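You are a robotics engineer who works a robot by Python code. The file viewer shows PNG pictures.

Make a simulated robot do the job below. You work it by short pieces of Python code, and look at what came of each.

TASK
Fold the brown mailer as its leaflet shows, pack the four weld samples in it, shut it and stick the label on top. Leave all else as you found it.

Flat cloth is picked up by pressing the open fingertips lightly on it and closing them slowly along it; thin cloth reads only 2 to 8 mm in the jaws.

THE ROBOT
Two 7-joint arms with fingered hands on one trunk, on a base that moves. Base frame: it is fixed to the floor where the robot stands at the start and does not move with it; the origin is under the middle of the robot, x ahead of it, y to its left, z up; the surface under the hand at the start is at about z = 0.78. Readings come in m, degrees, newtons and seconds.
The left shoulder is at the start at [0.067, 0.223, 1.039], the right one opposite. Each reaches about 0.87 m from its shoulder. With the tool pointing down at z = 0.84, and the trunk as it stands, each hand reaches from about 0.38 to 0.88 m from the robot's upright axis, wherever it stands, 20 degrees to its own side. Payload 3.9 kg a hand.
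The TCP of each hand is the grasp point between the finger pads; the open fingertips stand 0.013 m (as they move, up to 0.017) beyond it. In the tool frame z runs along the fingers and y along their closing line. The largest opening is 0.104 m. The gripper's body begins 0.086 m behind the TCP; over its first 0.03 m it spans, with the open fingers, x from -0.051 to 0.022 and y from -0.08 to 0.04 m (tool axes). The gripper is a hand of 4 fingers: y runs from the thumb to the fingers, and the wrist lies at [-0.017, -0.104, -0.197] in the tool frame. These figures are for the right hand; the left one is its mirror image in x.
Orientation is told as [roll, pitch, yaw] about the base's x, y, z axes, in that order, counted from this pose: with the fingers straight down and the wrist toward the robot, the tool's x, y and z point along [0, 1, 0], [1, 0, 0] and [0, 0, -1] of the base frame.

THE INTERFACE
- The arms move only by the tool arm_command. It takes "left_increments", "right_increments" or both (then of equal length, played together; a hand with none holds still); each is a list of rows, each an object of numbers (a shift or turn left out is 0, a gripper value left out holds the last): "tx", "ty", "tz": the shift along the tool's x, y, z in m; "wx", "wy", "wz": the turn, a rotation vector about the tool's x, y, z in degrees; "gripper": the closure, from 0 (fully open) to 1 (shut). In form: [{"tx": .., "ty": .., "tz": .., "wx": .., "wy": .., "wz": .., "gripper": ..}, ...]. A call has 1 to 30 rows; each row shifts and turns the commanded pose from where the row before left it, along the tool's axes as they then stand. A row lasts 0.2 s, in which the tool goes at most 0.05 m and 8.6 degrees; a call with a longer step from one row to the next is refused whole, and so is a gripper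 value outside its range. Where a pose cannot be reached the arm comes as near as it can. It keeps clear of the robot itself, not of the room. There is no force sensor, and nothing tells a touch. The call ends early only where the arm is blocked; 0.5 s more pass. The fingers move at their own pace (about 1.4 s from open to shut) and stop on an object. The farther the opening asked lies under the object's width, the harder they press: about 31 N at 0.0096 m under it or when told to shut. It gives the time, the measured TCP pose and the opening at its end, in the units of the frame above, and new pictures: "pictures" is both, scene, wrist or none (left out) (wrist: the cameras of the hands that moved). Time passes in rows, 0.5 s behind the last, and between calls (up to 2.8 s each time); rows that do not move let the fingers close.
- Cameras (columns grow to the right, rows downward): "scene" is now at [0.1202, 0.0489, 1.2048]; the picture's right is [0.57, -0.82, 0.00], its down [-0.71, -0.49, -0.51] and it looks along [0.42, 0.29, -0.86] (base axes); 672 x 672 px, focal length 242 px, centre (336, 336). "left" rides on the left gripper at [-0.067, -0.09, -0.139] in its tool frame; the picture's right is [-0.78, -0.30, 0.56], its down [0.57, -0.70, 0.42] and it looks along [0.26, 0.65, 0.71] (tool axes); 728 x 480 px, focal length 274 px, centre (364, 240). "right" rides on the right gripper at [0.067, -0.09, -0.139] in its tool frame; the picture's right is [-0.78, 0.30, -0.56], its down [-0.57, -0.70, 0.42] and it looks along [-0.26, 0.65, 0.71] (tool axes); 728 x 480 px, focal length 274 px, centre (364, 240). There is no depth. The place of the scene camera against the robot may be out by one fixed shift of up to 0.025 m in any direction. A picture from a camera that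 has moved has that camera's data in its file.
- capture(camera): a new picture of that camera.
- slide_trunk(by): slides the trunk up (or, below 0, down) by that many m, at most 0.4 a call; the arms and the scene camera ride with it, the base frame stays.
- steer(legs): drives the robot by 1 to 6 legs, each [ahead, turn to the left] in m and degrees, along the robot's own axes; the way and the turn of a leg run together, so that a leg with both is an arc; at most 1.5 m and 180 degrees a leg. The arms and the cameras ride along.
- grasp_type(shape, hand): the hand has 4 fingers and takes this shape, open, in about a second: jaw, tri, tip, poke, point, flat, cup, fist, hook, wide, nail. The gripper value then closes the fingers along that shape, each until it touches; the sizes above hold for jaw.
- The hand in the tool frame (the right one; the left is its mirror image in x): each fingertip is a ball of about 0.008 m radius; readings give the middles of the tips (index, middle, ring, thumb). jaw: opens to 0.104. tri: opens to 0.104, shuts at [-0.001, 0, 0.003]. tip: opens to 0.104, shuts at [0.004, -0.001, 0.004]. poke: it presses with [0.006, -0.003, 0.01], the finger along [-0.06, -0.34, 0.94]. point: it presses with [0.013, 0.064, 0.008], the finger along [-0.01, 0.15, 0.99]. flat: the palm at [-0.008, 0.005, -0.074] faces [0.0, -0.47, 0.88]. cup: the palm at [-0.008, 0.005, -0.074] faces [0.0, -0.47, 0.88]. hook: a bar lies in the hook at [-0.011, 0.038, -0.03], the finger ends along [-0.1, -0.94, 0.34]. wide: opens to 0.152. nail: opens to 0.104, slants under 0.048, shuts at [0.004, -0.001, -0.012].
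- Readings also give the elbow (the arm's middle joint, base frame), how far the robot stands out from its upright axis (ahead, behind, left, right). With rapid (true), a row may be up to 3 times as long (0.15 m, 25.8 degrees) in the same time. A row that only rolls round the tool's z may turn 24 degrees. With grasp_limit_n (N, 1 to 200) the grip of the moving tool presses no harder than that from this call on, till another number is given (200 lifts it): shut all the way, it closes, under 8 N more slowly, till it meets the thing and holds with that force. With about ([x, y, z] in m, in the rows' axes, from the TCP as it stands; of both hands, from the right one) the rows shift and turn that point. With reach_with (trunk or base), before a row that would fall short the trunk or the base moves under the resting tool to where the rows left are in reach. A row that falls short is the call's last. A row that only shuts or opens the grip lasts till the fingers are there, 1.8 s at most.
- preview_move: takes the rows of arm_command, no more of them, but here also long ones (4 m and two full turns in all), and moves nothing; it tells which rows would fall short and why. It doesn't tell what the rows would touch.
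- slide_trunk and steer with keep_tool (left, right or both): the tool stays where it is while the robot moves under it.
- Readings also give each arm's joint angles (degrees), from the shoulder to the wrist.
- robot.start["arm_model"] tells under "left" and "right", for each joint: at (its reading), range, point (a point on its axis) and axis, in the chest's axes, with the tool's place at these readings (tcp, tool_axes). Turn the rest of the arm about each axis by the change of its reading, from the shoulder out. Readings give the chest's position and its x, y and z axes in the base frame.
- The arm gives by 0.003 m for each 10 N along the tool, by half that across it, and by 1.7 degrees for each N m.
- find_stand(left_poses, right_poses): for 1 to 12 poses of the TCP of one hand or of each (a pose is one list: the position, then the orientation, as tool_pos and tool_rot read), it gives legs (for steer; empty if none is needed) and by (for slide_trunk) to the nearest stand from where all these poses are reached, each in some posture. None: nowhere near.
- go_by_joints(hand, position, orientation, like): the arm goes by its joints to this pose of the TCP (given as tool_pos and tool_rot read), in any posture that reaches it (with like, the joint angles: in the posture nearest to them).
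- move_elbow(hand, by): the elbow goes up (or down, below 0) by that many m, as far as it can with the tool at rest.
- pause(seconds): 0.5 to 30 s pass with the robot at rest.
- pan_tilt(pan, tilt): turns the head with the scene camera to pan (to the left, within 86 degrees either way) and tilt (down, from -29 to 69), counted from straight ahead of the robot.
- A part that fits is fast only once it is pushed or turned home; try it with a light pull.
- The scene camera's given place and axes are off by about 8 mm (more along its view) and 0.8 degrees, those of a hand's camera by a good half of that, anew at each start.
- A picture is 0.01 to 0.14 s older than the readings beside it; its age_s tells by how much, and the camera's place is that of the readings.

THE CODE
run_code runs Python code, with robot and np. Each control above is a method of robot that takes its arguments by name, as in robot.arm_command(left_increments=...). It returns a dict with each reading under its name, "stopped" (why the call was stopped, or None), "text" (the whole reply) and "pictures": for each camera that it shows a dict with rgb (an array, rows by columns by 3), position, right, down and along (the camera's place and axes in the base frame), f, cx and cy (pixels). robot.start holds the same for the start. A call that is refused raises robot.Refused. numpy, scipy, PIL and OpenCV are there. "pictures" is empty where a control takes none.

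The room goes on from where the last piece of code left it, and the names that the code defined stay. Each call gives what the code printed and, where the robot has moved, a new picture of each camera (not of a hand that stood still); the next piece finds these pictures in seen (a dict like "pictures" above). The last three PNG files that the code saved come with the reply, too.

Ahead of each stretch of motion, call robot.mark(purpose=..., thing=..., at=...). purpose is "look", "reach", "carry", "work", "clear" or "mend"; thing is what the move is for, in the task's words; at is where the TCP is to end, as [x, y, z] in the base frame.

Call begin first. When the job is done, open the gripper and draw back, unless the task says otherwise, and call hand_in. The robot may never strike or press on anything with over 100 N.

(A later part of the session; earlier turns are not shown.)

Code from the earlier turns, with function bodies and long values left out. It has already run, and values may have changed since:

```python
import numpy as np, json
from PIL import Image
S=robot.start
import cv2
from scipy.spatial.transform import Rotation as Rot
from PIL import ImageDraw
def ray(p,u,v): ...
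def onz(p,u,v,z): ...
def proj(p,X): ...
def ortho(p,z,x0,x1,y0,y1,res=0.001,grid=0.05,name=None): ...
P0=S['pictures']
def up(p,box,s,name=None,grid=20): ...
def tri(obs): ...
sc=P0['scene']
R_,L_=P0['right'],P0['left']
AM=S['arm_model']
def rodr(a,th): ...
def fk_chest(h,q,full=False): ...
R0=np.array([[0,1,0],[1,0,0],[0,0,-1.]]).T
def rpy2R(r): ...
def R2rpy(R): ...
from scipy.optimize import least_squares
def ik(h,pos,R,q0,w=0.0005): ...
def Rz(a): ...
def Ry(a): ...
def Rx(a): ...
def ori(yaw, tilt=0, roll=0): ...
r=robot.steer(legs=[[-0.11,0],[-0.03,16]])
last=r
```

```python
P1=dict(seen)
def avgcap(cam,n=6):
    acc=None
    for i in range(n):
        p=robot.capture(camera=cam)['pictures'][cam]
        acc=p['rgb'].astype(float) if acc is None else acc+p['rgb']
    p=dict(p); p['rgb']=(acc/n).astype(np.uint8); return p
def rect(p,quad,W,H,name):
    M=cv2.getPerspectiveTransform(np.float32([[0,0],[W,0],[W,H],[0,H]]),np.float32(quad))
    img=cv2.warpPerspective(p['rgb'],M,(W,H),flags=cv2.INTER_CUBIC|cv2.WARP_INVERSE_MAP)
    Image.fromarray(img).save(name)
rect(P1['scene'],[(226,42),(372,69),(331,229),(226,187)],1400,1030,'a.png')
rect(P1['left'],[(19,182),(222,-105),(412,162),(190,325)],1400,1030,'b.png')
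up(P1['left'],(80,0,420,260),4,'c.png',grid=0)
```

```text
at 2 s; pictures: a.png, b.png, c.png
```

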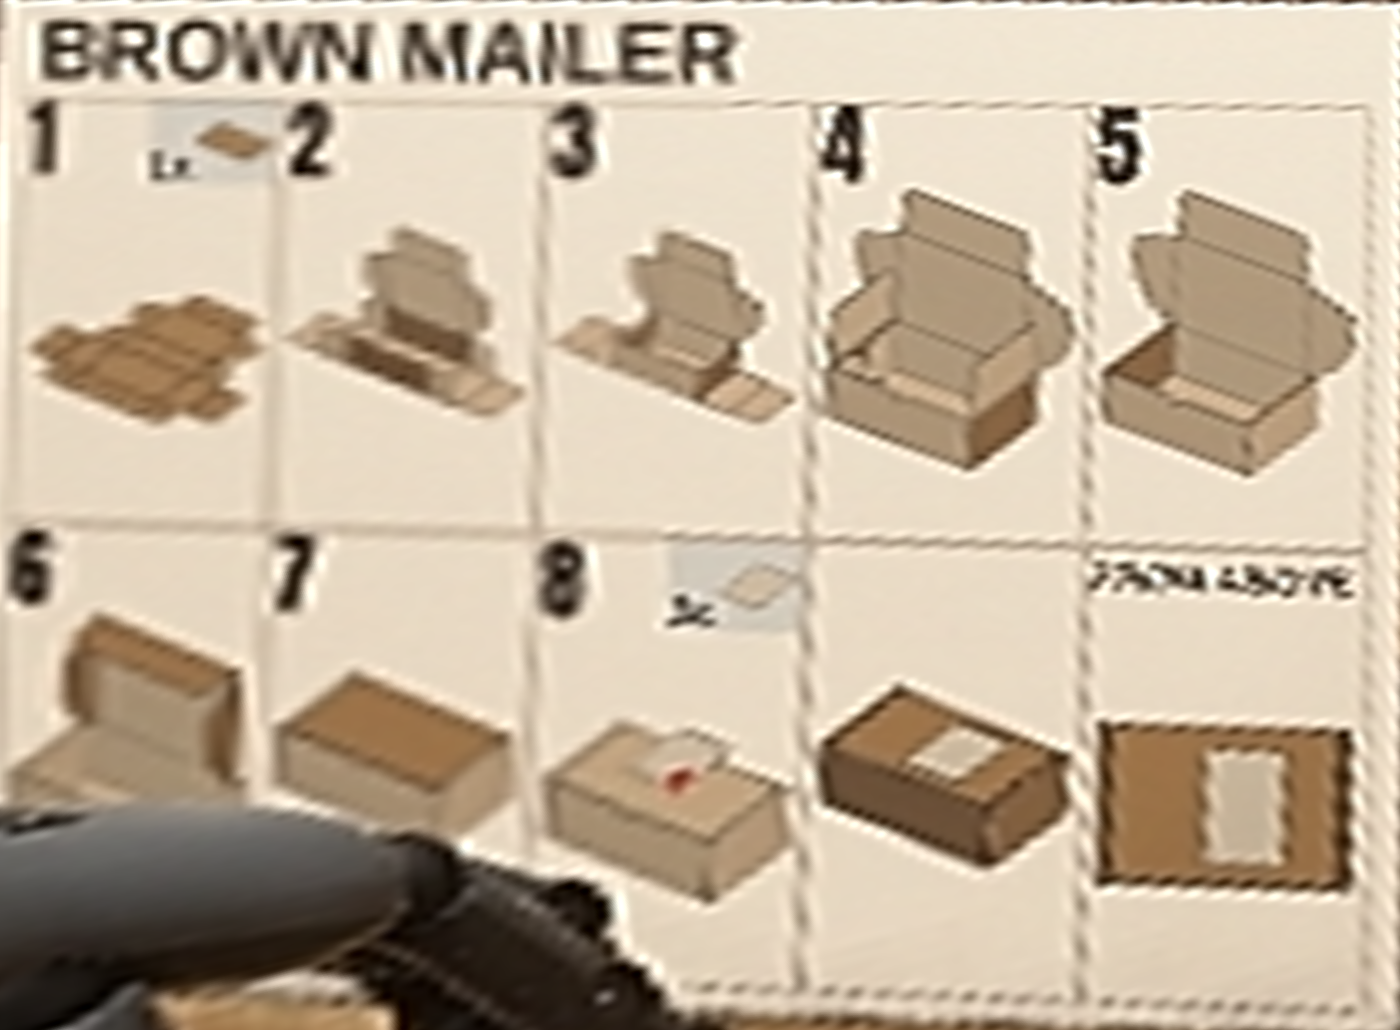

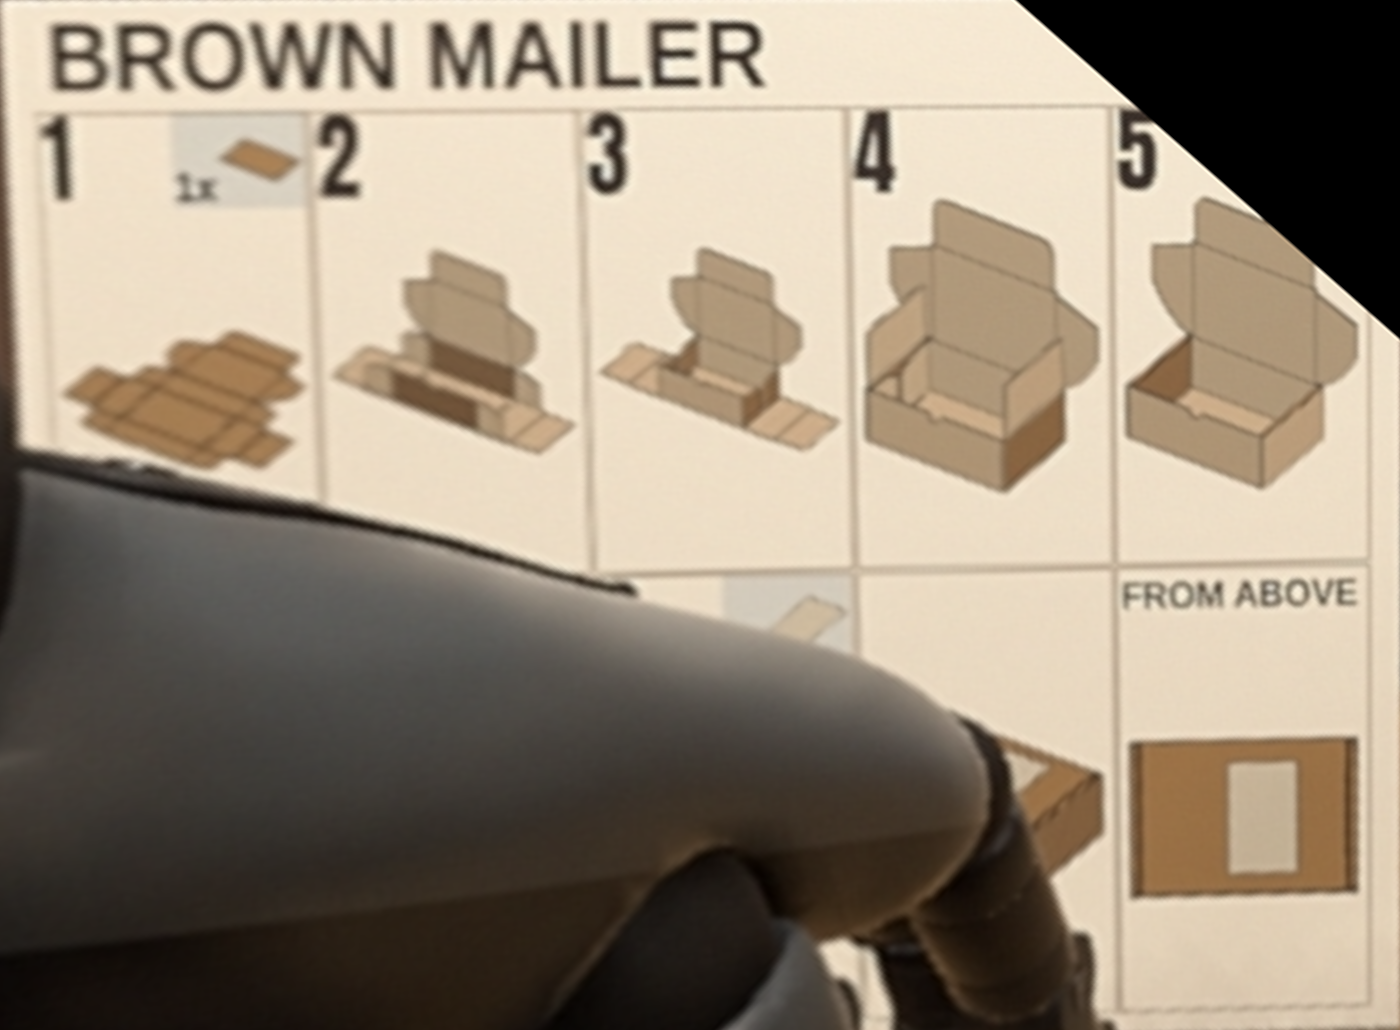

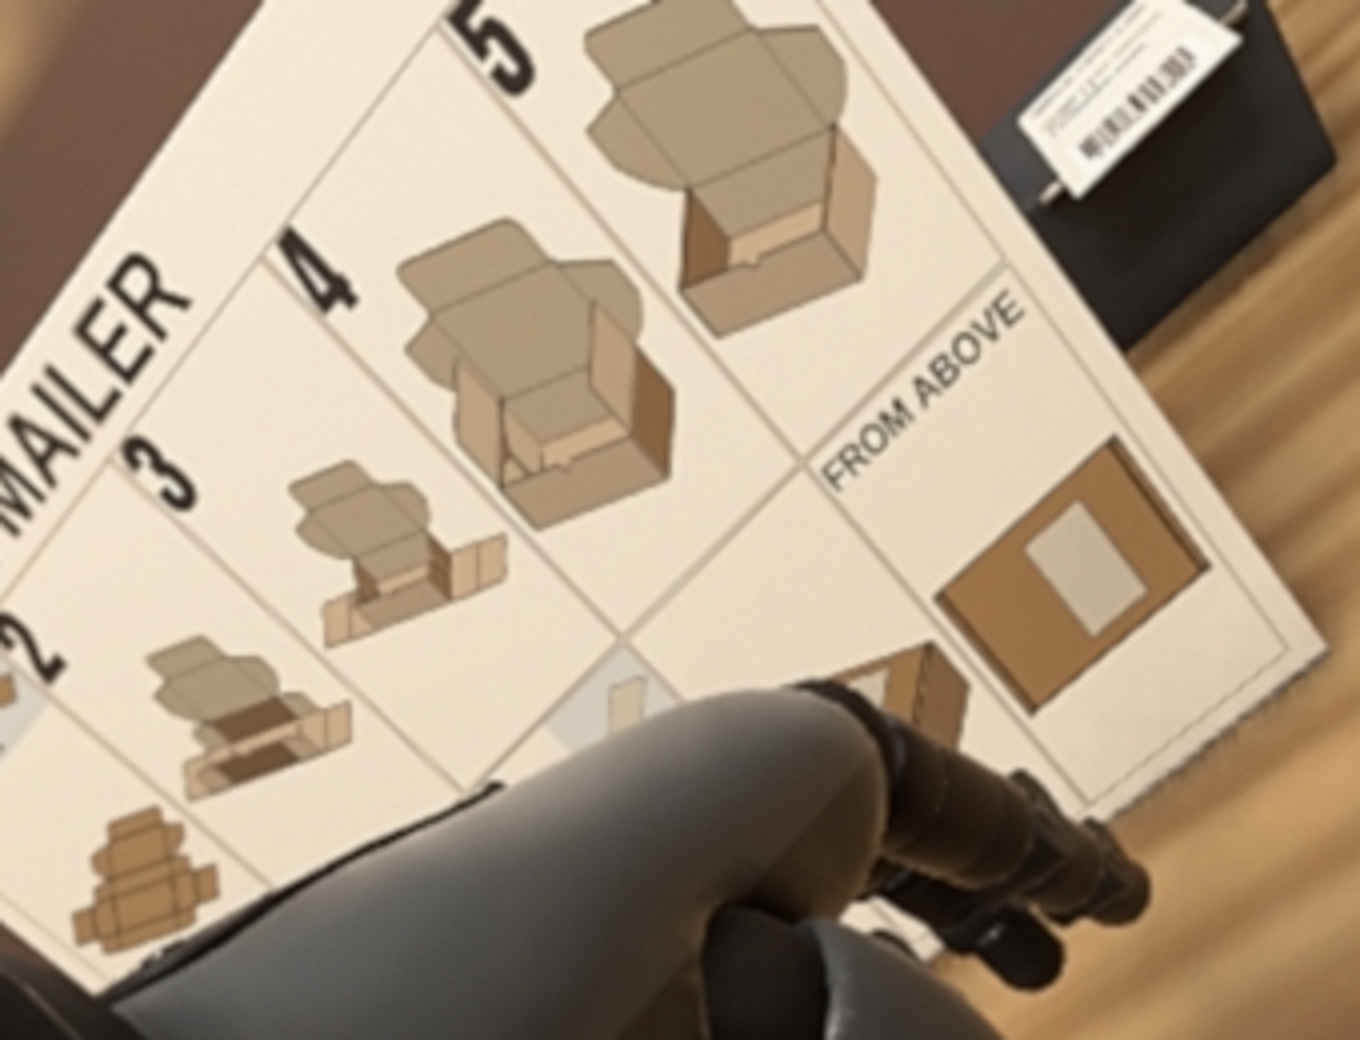

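```python
up(P1['right'],(0,60,400,480),3,'a.png')
up(P1['left'],(420,0,728,240),4,'b.png')
up(P1['scene'],(300,190,630,460),4.2,'c.png')
```

```text
at 2 s; pictures: a.png, b.png, c.png
```

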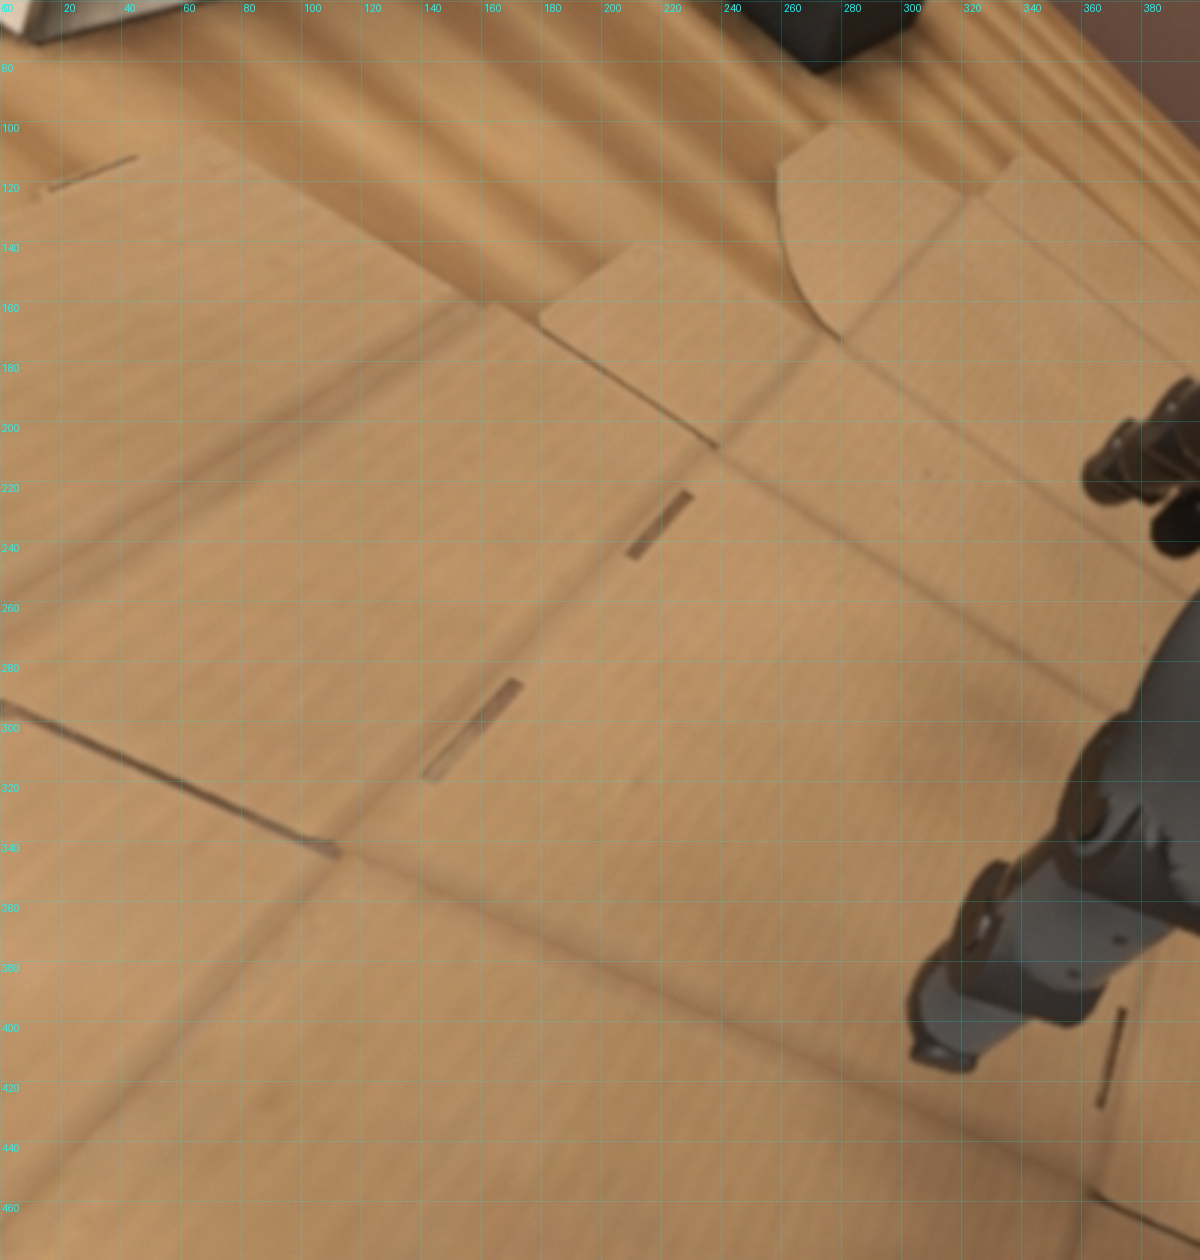

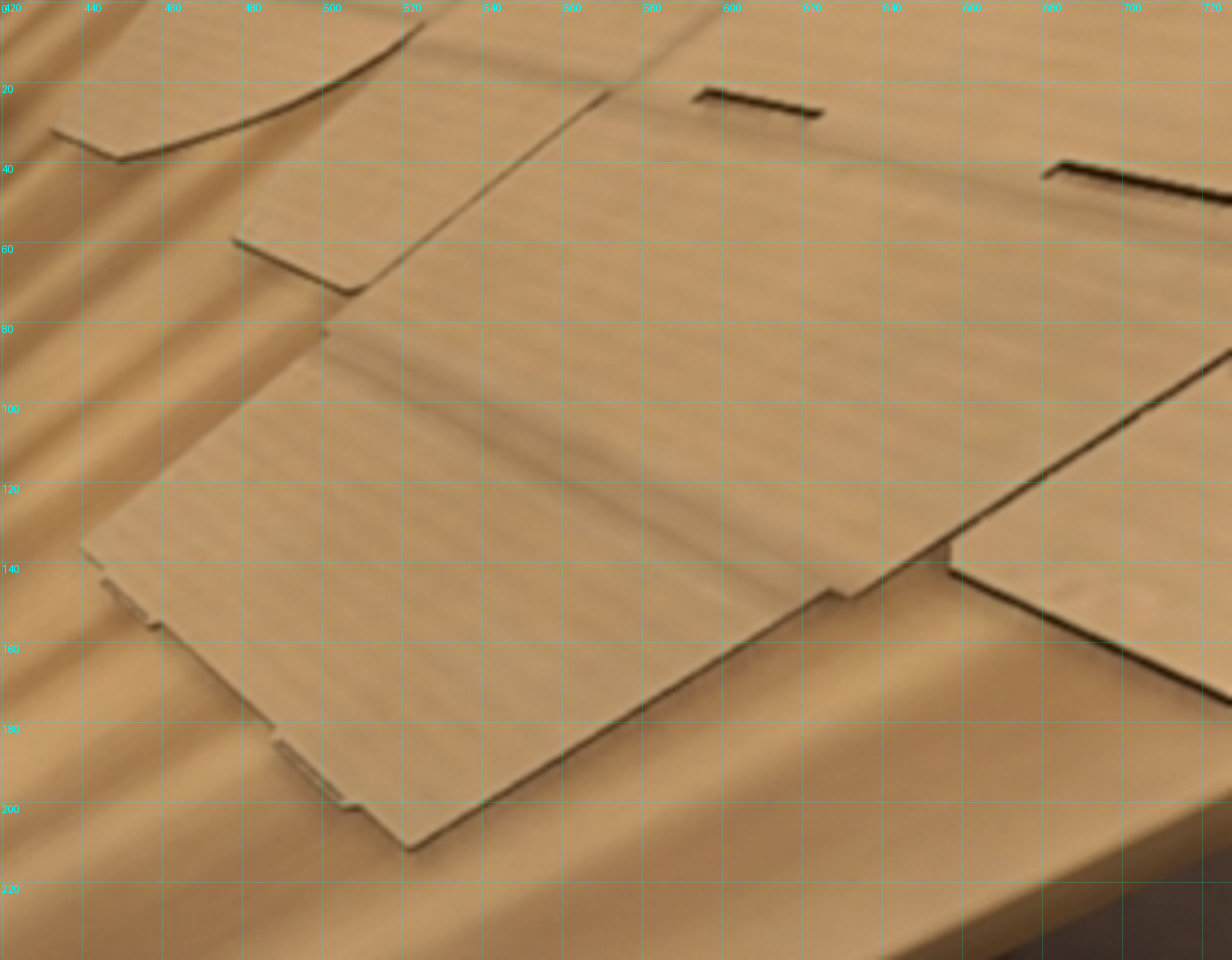

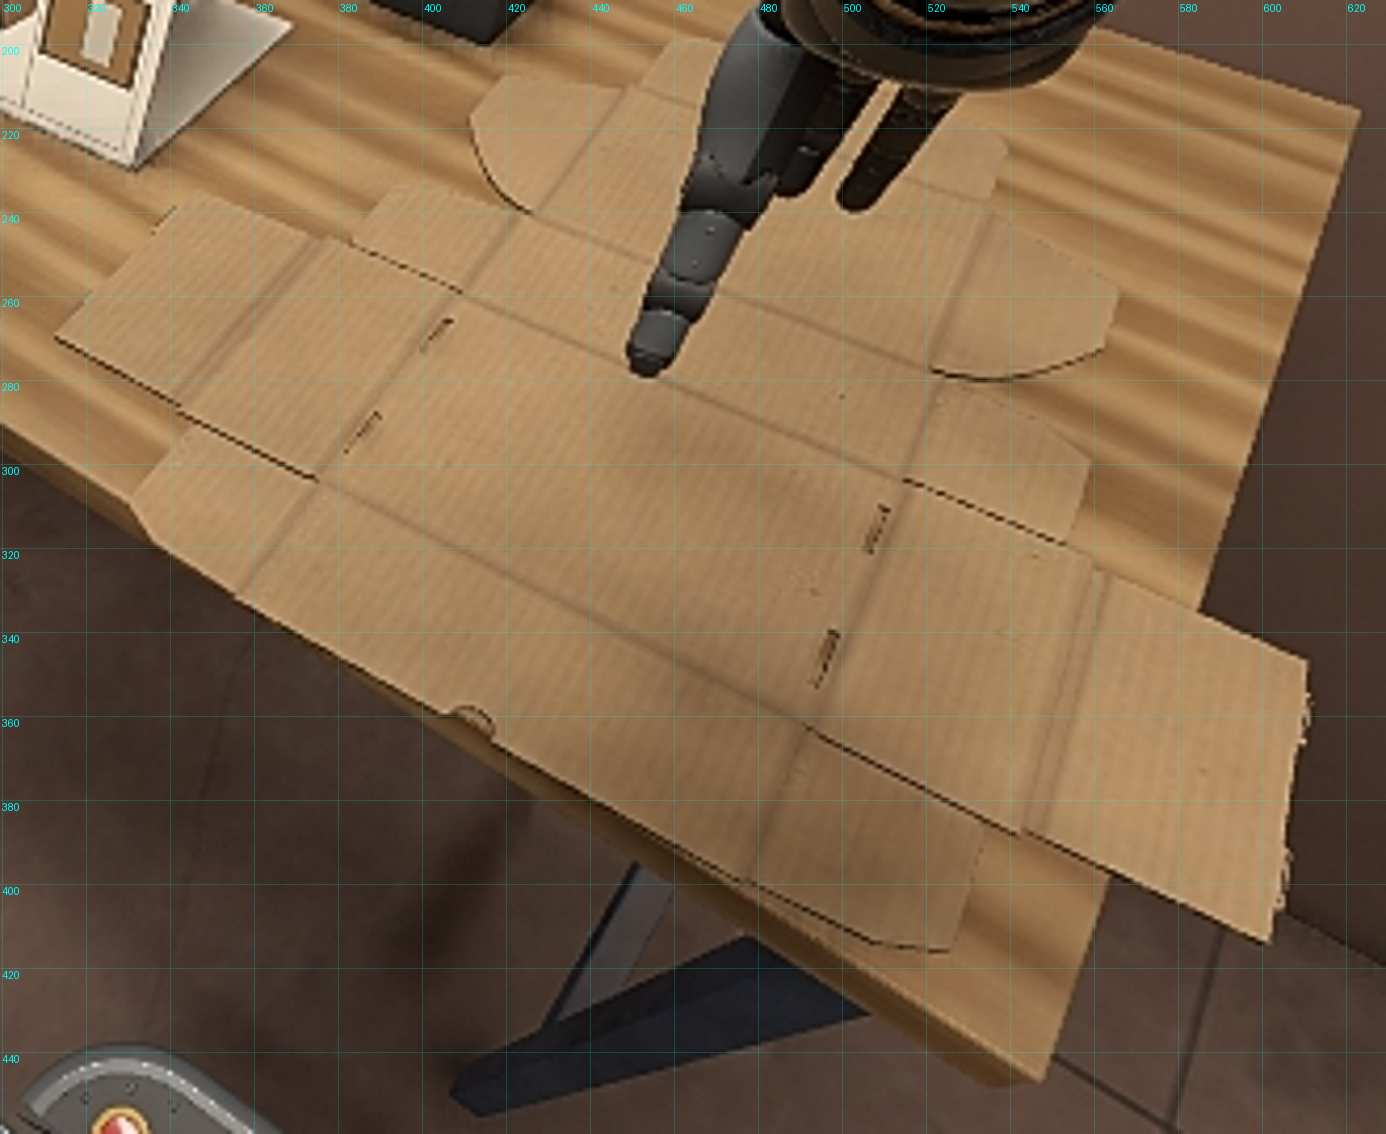

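```python
OBS={
('scene',0):dict(BL=(304.5,286.9),BR=(413.5,313.3),FL=(272.4,348.3),FR=(399.5,385.7),LBL=(320.7,262.4),LBR=(415.2,283.5),SLB=(234,272.4),SLF=(198.8,322.8),SRB=(503.3,338.3),SRF=(504.3,412.1),sLB=(298.8,300.2),sLF=(283.1,332.4),sRB=(408.3,328.3),sRF=(400.7,365.5),k1=(396.6,294.7),k2=(341.2,278.1),dLf=(309.7,225.5),dLn=(301.9,238.5),eBR=(452.6,298.5),LFL=(339.5,223.3),LFR=(423,238.2)),
('scene',1):dict(BL=(409.7,258.8),BR=(514.5,303.8),FL=(375.2,303.8),FR=(491.4,362.8),LBL=(426.2,240.2),LBR=(520.9,277.8),SLF=(312.6,270),SRB=(610.9,346.9),SRF=(601.4,413.8),sLB=(403.3,269.5),sLF=(385.9,292.4),sRB=(508.3,315.7),sRF=(496.2,346.4),k1=(500,283.8),k2=(445.7,258.1),dLf=(419.7,207.1),dLn=(411.4,217.4),dRf=(565.9,258.5),dRn=(562.8,272.1),eBR=(559.5,299),TFR=(623.3,215.7)),
('right',0):dict(BR=(218.7,361),LBR=(238.3,272.6),sRB=(195.7,414.5),k1=(184.1,308),dRf=(320.7,208.7),dRn=(314.5,241.8),eBR=(308.7,310.3),SRB=(378.3,391),TFR=(381,131.8),LFL=(48,64),LFR=(272,167),k3=(161.5,77)),
('left',0):dict(BL=(593,248.3),LBL=(501,194.9),sLB=(668.3,276.4),k2=(589.1,150.7),dLf=(378.7,201.4),dLn=(404.9,220.7),SLB=(439.1,427.2),LFL=(403,149),k3=(411,99),LFR=(516,12)),
('right',1):dict(BL=(238.8,208.5),FL=(112.8,343.8),FR=(362.2,456.8),LBL=(280.5,173.5),sLB=(219.2,234.5),sLF=(157.2,303.2),sRF=(370.2,412.2),k2=(308.8,217.2),dLf=(278.2,99.8),dLn=(259.2,114.5),SLB=(67.5,103.8),LFL=(323.5,124.5)),
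('left',1):dict(BL=(572.5,22.3),LBL=(526,5),sLB=(608.8,26.3),dLf=(432.3,31.5),dLn=(449.5,38.8),SLB=(439.8,136),SLF=(522.3,211.5))}
PP=[P0,P1]
names=sorted({n for o in OBS.values() for n in o})
def corr(p,e):
    A=np.stack([p['right'],p['down'],p['along']],1)
    u,_,vt=np.linalg.svd(A); A=u@vt
    q=dict(p); q['position']=p['position']+A@e[:3]
    B=A@Rot.from_rotvec(e[3:6]).as_matrix()
    q['right'],q['down'],q['along']=B[:,0],B[:,1],B[:,2]
    return q
def shift(p,s,c):
    Q=Rz(np.degrees(s[2])); q=dict(p)
    q['position']=Q@(p['position']-c)+c+np.array([s[0],s[1],0])
    for k in('right','down','along'): q[k]=Q@p[k]
    return q
cams=['scene','right','left']
X0=[]
for n in names:
    for (c,i),o in OBS.items():
        if n in o: X0.append(onz(PP[i][c],*o[n],0.783)); break
X0=np.array(X0)
def unpack(x): return {c:x[6*i:6*i+6] for i,c in enumerate(cams)},x[18:21],x[21],x[22:].reshape(-1,3)
def res(x):
    E,s,z,X=unpack(x); out=[]
    for (c,i),o in OBS.items():
        p=corr(PP[i][c],E[c])
        if i==0: p=shift(p,s,np.zeros(3))
        idx=[names.index(n) for n in o]
        out.append(((proj(p,X[idx])-np.array(list(o.values())))/0.6).ravel())
    out.append(E['scene']/np.array([.012,.012,.015,.01,.01,.01]))
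    for c in('right','left'): out.append(E[c]/np.array([.003,.003,.005,.006,.006,.006]))
    out.append(s/np.array([.002,.002,.003]))
    out.append((X[:,2]-z)/0.002)
    return np.concatenate(out)
sol=least_squares(res,np.r_[np.zeros(21),0.783,X0.ravel()],loss='soft_l1',x_scale=0.01)
E,s01,zt,XX=unpack(sol.x)
print({c:np.round(np.r_[e[:3]*1000,np.degrees(e[3:])],2) for c,e in E.items()},s01,zt,sol.cost)
PT=dict(zip(names,XX))
C=(PT['BL']+PT['BR']+PT['FL']+PT['FR'])/4
vv=(PT['BL']+PT['FL']-PT['BR']-PT['FR']); yaw0=np.degrees(np.arctan2(-vv[0],vv[1]))
print(C,yaw0)
for n in names: print(n,np.round(Rz(-yaw0)@(PT[n]-C)*1000,1))
cov=np.linalg.inv(sol.jac.T@sol.jac); print('sd z',np.sqrt(cov[21,21]))
```

```text
{'scene': array([-5.01, -7.02, 18.18, -0.6 , -0.67,  0.58]), 'right': array([ 1.32,  1.93,  6.48, -0.21,  0.05, -0.2 ]), 'left': array([-1.89,  0.88, -3.54, -0.33, -0.24,  0.38])} [-0.00048027  0.0004347  -0.00140715] 0.7778000511408322 28.43022819394928
[0.34471486 0.19499024 0.77739655] 16.680917446551273
BL [ 81.2 122.    0.6]
BR [ 8.130e+01 -1.215e+02 -1.000e-01]
FL [-81.2 122.4  -0. ]
FR [ -81.3 -123.    -0.6]
LBL [165.2 113.8   0.2]
LBR [ 165.1 -113.2   -0. ]
LFL [317.5 113.2  -0.4]
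LFR [ 3.224e+02 -1.095e+02 -2.000e-01]
SLB [ 72.9 295.4   1.8]
SLF [-73.5 293.9   0.8]
SRB [  73.9 -297.4    0.7]
SRF [ -73.7 -297.4    0. ]
TFR [ 542.5 -284.6    0.9]
dLf [286.7 187.7   0.6]
dLn [232.2 187.5   0.6]
dRf [ 289.2 -187.7   -0.7]
dRn [ 233.6 -187.9    0.6]
eBR [ 145.  -196.3    0.8]
k1 [119.2 -79.8   0.9]
k2 [131.1  50.2   0.7]
k3 [3.767e+02 4.110e+01 1.000e-01]
sLB [ 41.1 118.4   1.5]
sLF [-42.7 118.3   0.6]
sRB [  41.  -117.5    1.1]
sRF [ -42.2 -119.    -0.3]
sd z 0.005287757870435871
at 2 s; pictures: none, as the robot has not moved
```

```python
def cal(p,c): return corr(p,E[c])
def orthoB(p,C,yaw,z,u0,u1,v0,v1,res=0.001,grid=0.05,name=None):
    Q=Rz(-yaw); q=dict(p); q['position']=Q@(p['position']-np.array([C[0],C[1],0]))
    for k in('right','down','along'): q[k]=Q@p[k]
    return ortho(q,z,u0,u1,v0,v1,res,grid,name)
s0=shift(cal(P0['scene'],'scene'),s01,np.zeros(3)); s1=cal(P1['scene'],'scene')
orthoB(s0,C,yaw0,zt,-0.25,0.6,-0.4,1.0,name='a.png')
orthoB(s1,C,yaw0,zt,-0.25,0.6,-0.4,1.0,name='b.png')
toB=lambda X: Rz(-yaw0)@(X-C)
for uv in [(548.1,446.9),(623.3,215.7),(300,290),(563,398),(584.5,334.5)]: print(uv,np.round(toB(onz(s1,*uv,zt-0.002)),4))
l1=cal(P1['left'],'left')
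for uv in [(727,197),(641,239),(170,472)]: print(uv,np.round(toB(onz(l1,*uv,zt-0.002)),4))
up(P1['right'],(270,140,728,440),3,'c.png',grid=0)
```

```text
(548.1, 446.9) [-0.1754 -0.2368 -0.0016]
(623.3, 215.7) [ 0.5511 -0.2867 -0.0016]
(300, 290) [-0.1406  0.2835 -0.0016]
(563, 398) [-0.0796 -0.2421 -0.0016]
(584.5, 334.5) [ 0.0798 -0.2541 -0.0016]
(727, 197) [-0.142   0.2057 -0.0016]
(641, 239) [-0.1389  0.2547 -0.0016]
(170, 472) [-0.1059  0.8178 -0.0016]
at 2 s; pictures: a.png, b.png, c.png
```

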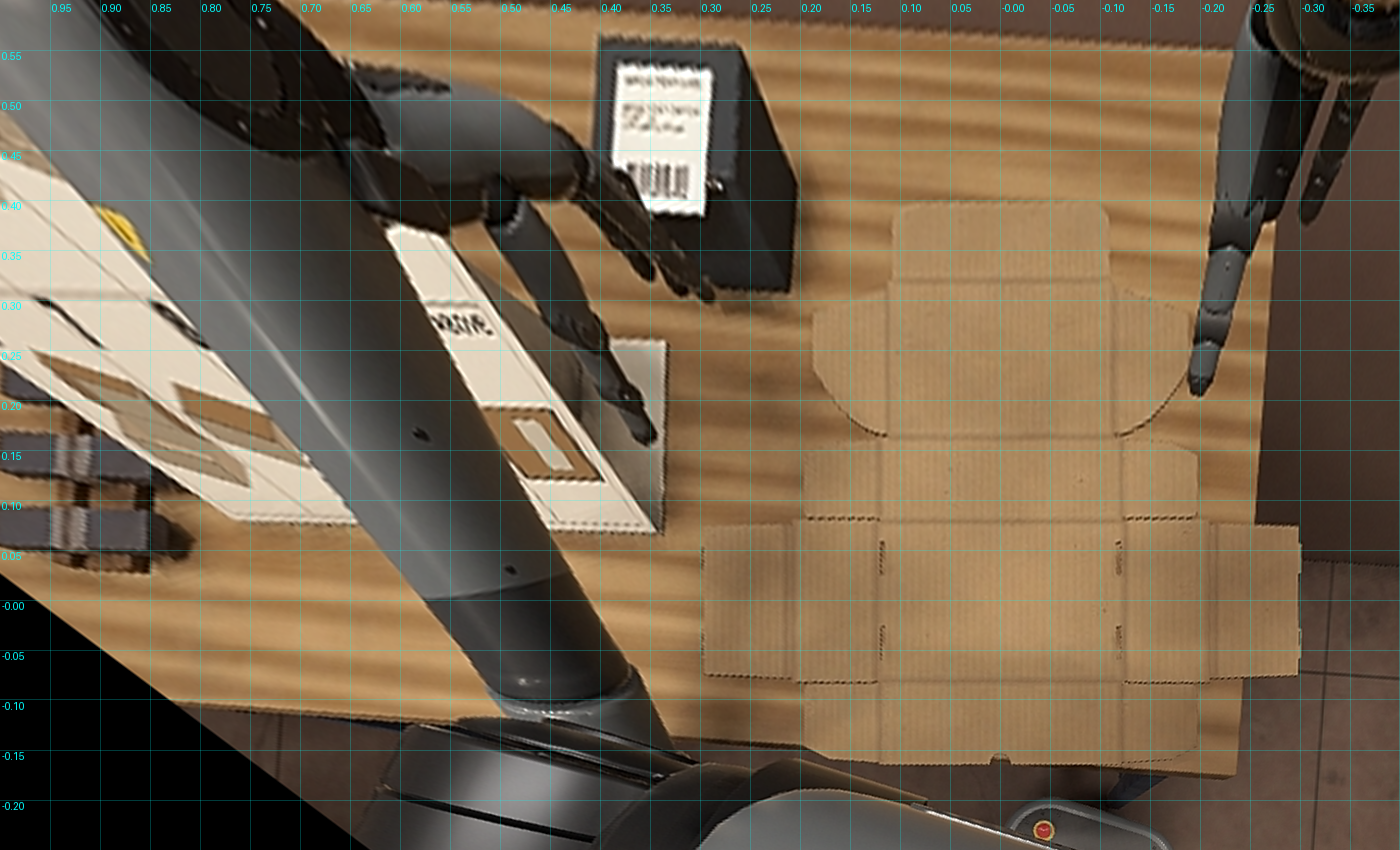

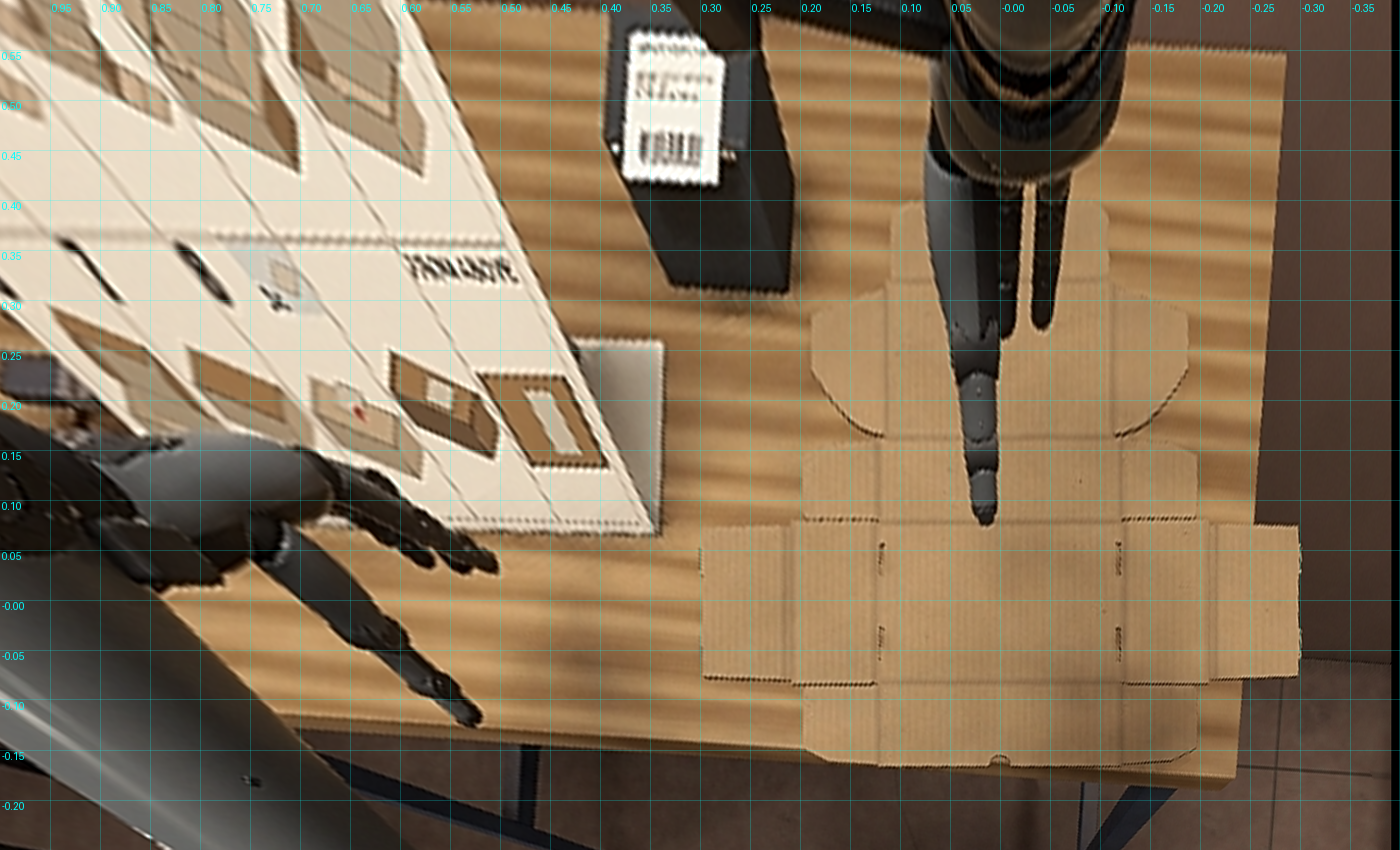

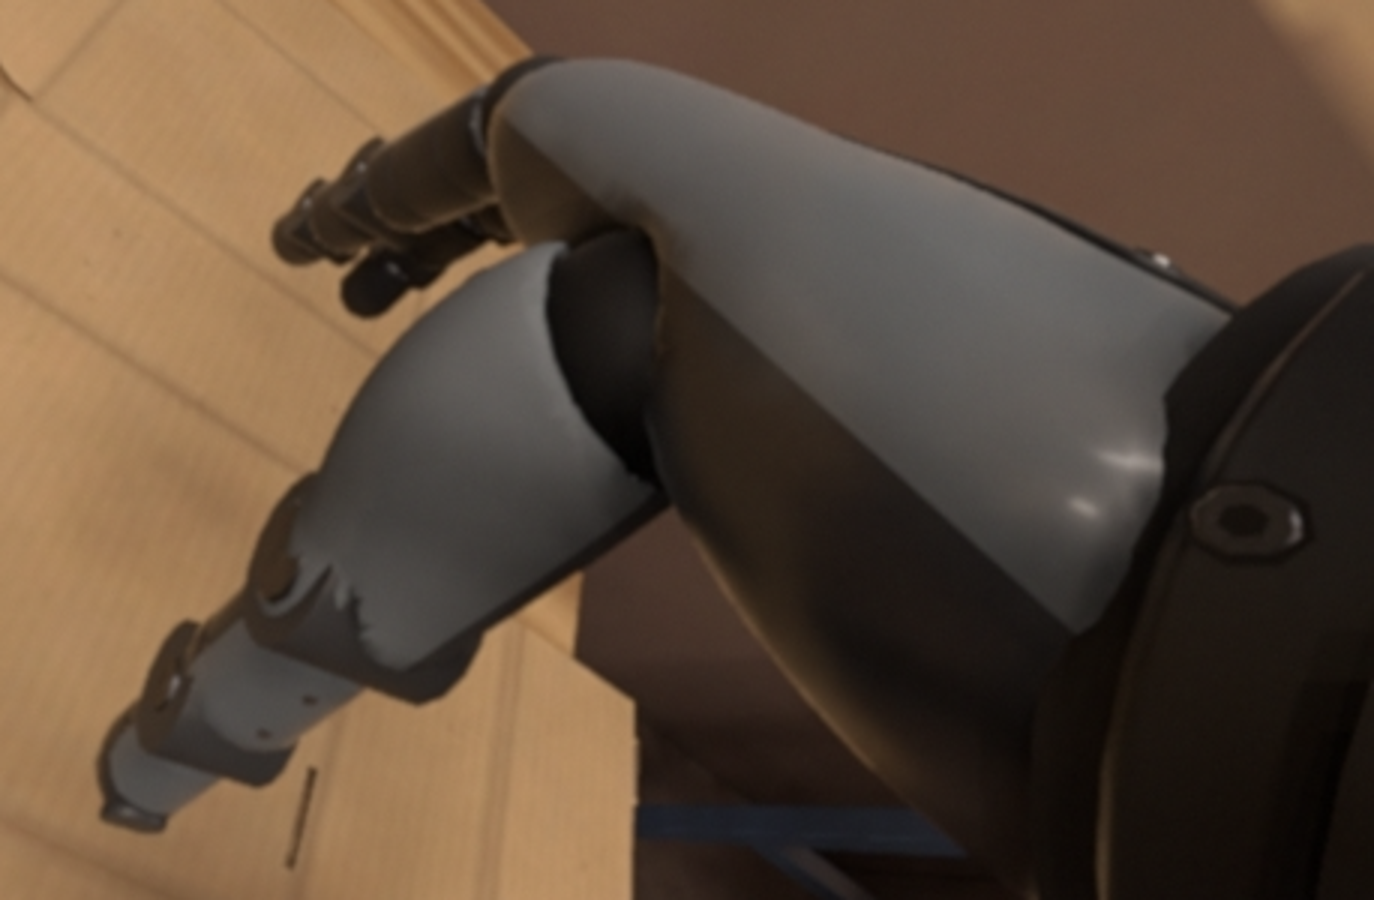

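```python
def pose(r,h): return np.array(r[h+'_tool_pos'],float),rpy2R(r[h+'_tool_rot'])
def planeview(p,O,ex,ey,xr,yr,res=0.0004,grid=0.02,name=None):
    xs=np.arange(xr[0],xr[1],res); ys=np.arange(yr[0],yr[1],res)
    X,Y=np.meshgrid(xs,ys)
    P=O+X[...,None]*ex+Y[...,None]*ey
    uv=proj(p,P).astype(np.float32); uv[((P-p['position'])@p['along'])<=0]=-10
    img=cv2.remap(p['rgb'],uv[...,0],uv[...,1],cv2.INTER_CUBIC)
    img=(255*(img/255.)**0.7).astype(np.uint8)
    im=Image.fromarray(img); d=ImageDraw.Draw(im,'RGBA')
    for x in np.arange(np.ceil(xr[0]/grid)*grid,xr[1],grid):
        c=(x-xr[0])/res; d.line([(c,0),(c,im.height)],fill=(0,255,255,50)); d.text((c+2,2),f'{x*1000:.0f}',fill=(0,255,255,255))
    for y in np.arange(np.ceil(yr[0]/grid)*grid,yr[1],grid):
        r=(y-yr[0])/res; d.line([(0,r),(im.width,r)],fill=(0,255,255,50)); d.text((2,r+1),f'{y*1000:.0f}',fill=(0,255,255,255))
    if name: im.save(name)
    return im
p,Rm=pose(last,'left')
planeview(s1,p-0.008*Rm[:,0],Rm[:,1],Rm[:,2],(-0.22,0.12),(-0.28,0.04),0.0003,name='a.png')
planeview(l1,p-0.008*Rm[:,0],Rm[:,1],Rm[:,2],(-0.12,0.12),(-0.18,0.04),0.00025,name='b.png')
for h in('left','right'):
    p,Rm=pose(last,h); tips=p+np.array(last[h+'_fingertips'])@Rm.T
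    print(h,np.round(proj(s1,tips),1).tolist(),np.round(proj(cal(P1[h],h),tips),1).tolist())
im=Image.fromarray(s1['rgb']).resize((2688,2688),Image.BICUBIC); d=ImageDraw.Draw(im)
for h in('left','right'):
    p,Rm=pose(last,h); tips=p+np.array(last[h+'_fingertips'])@Rm.T
    for t in tips:
        u,v=(proj(s1,t)+.5)*4; rr=4*242*0.008/((t-s1['position'])@s1['along']); d.ellipse([u-rr,v-rr,u+rr,v+rr],outline=(0,255,0))
im.crop((700,500,2200,1200)).save('c.png')
```

```text
left [[276.2, 213.1], [269.0, 209.5], [260.6, 204.4], [231.6, 240.4]] [[359.5, 223.0], [337.8, 238.6], [313.5, 253.7], [405.1, 389.7]]
right [[476.9, 226.0], [490.0, 230.7], [506.8, 234.2], [458.1, 271.1]] [[374.7, 222.2], [395.7, 238.2], [421.9, 254.0], [327.5, 398.4]]
at 2 s; pictures: a.png, b.png, c.png
```

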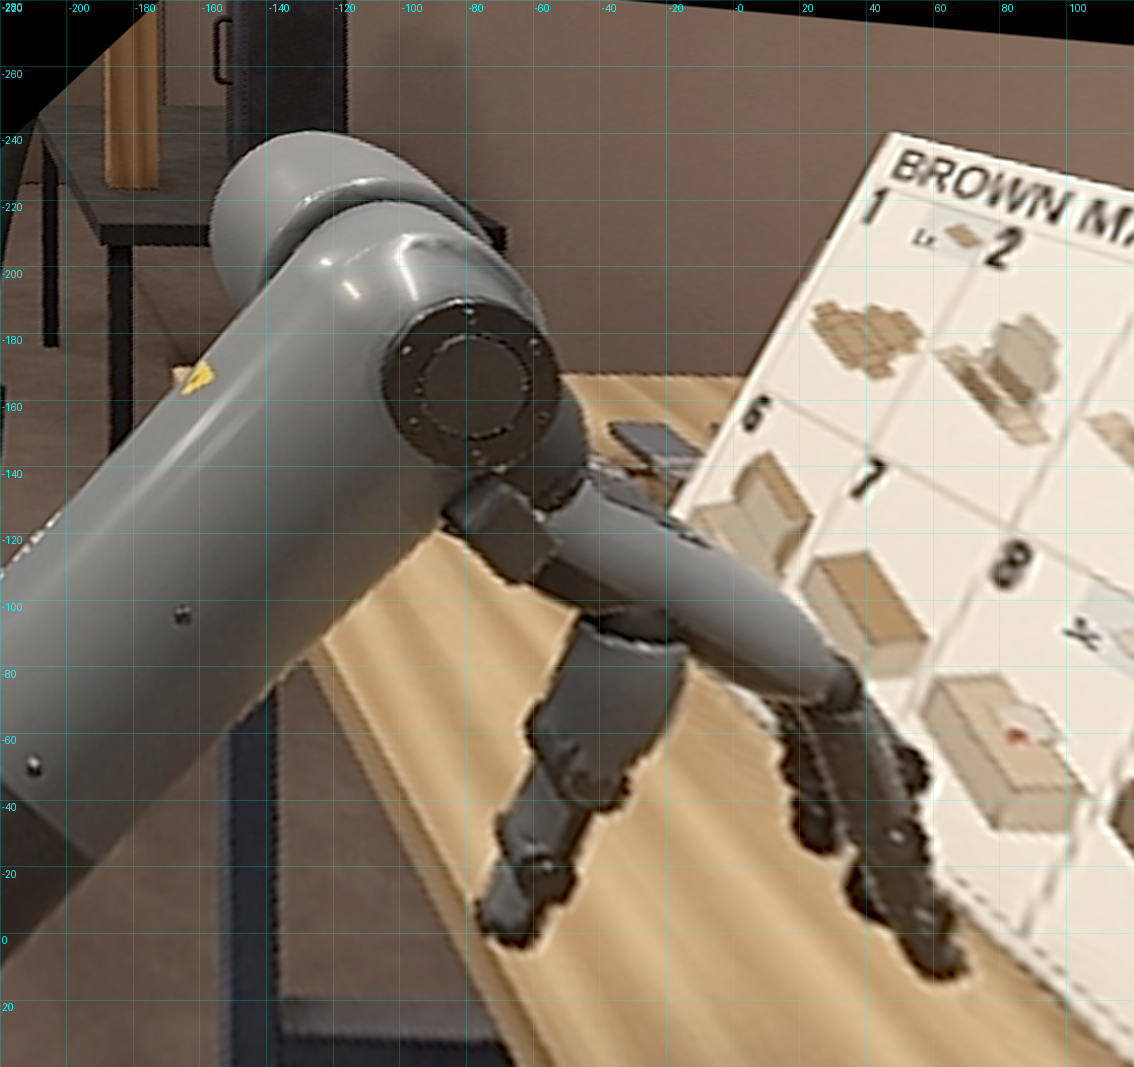

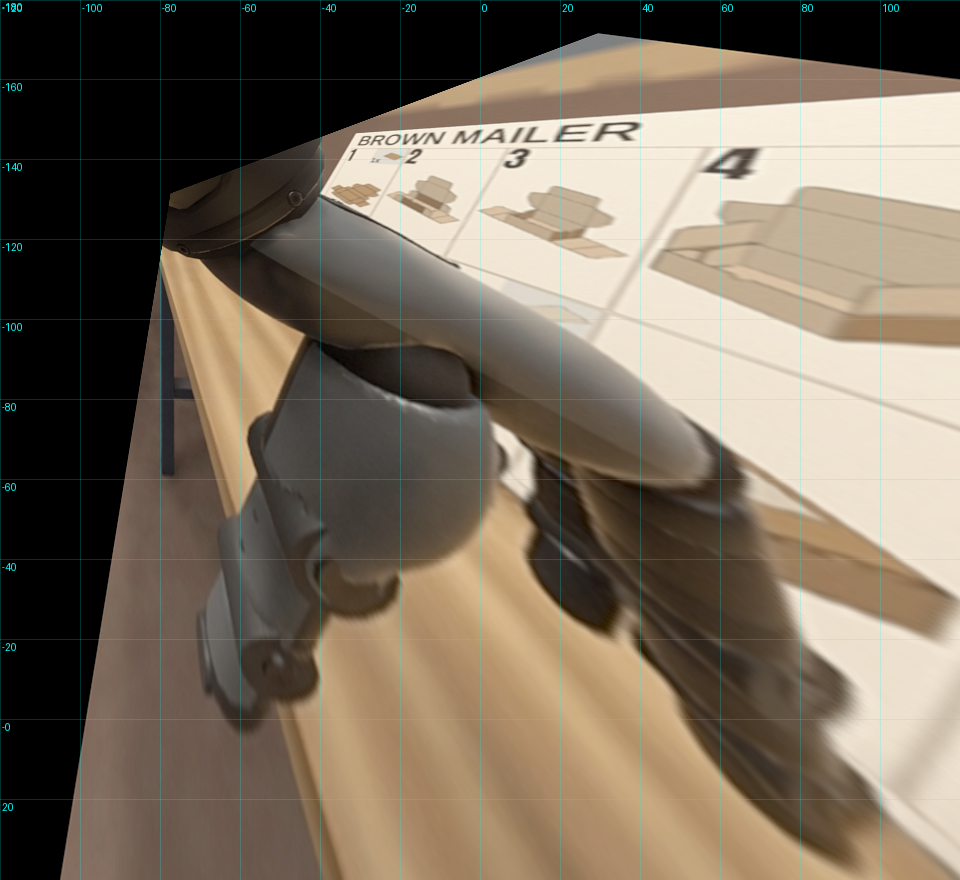

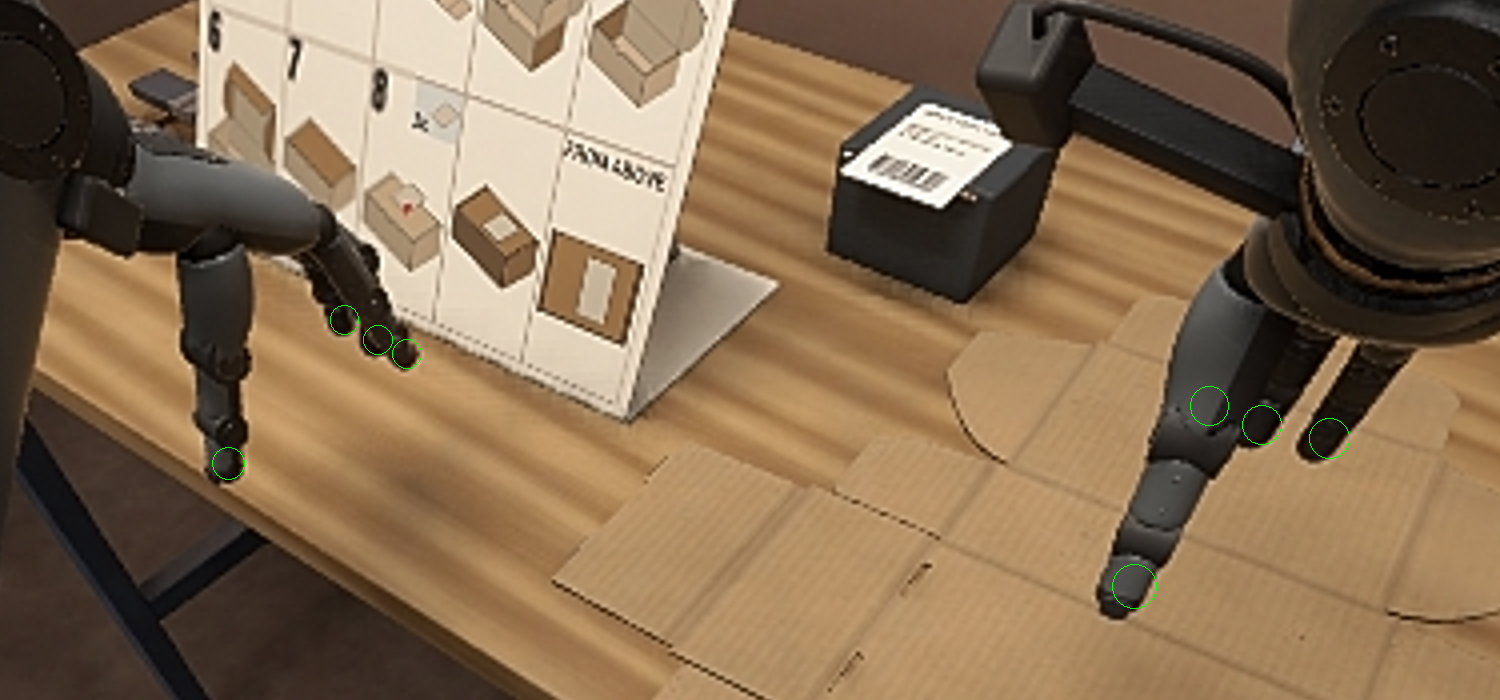

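```python
robot.mark(purpose="reach",thing="brown mailer",at=[0.32,0.33,0.80])
r=robot.grasp_type(shape='flat',hand='left')
r=robot.grasp_type(shape='flat',hand='right')
print(r['text']); last=r
```

```text
t: 4.3
left_tool_pos: [0.1185, 0.5609, 0.8726]
left_tool_rot: [0.0, 0.0, 16.2]
left_gripper_width: 0.0002
left_shape: flat
left_fingertips: [[-0.017, 0.0956, -0.0234], [0.0108, 0.1056, -0.0183], [0.0392, 0.0977, -0.0246], [-0.0433, 0.0559, -0.0471]]
left_joint angles: [-8.0, 39.5, 38.7, 133.2, 55.3, -100.5, 3.4]
left_elbow: [-0.2042, 0.4191, 0.8263]
right_tool_pos: [0.3246, 0.1994, 0.9331]
right_tool_rot: [0.0, 0.0, 16.3]
right_gripper_width: 0.0
right_shape: flat
right_fingertips: [[0.0158, 0.0917, -0.0198], [-0.0111, 0.1038, -0.0159], [-0.0386, 0.094, -0.0207], [0.0467, 0.052, -0.0452]]
right_joint angles: [93.5, 40.1, -65.2, 100.9, -115.0, 91.3, -101.5]
right_elbow: [0.2947, -0.1803, 1.1149]
trunk travel left (down, up): [-0.492, 0.448]
robot x, y, heading: [-0.1412, 0.002, 16.4]
stands out: [0.615, 0.242, 0.523, 0.351]
chest position: [-0.1376, -0.0045, 1.0389]
chest axes: [[0.9599, 0.2803, -0.0001], [-0.2803, 0.9599, -0.0001], [0.0001, 0.0002, 1.0]]
head pan, tilt: [34.9, 59.4]
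at 4 s; pictures: scene, right, left
```

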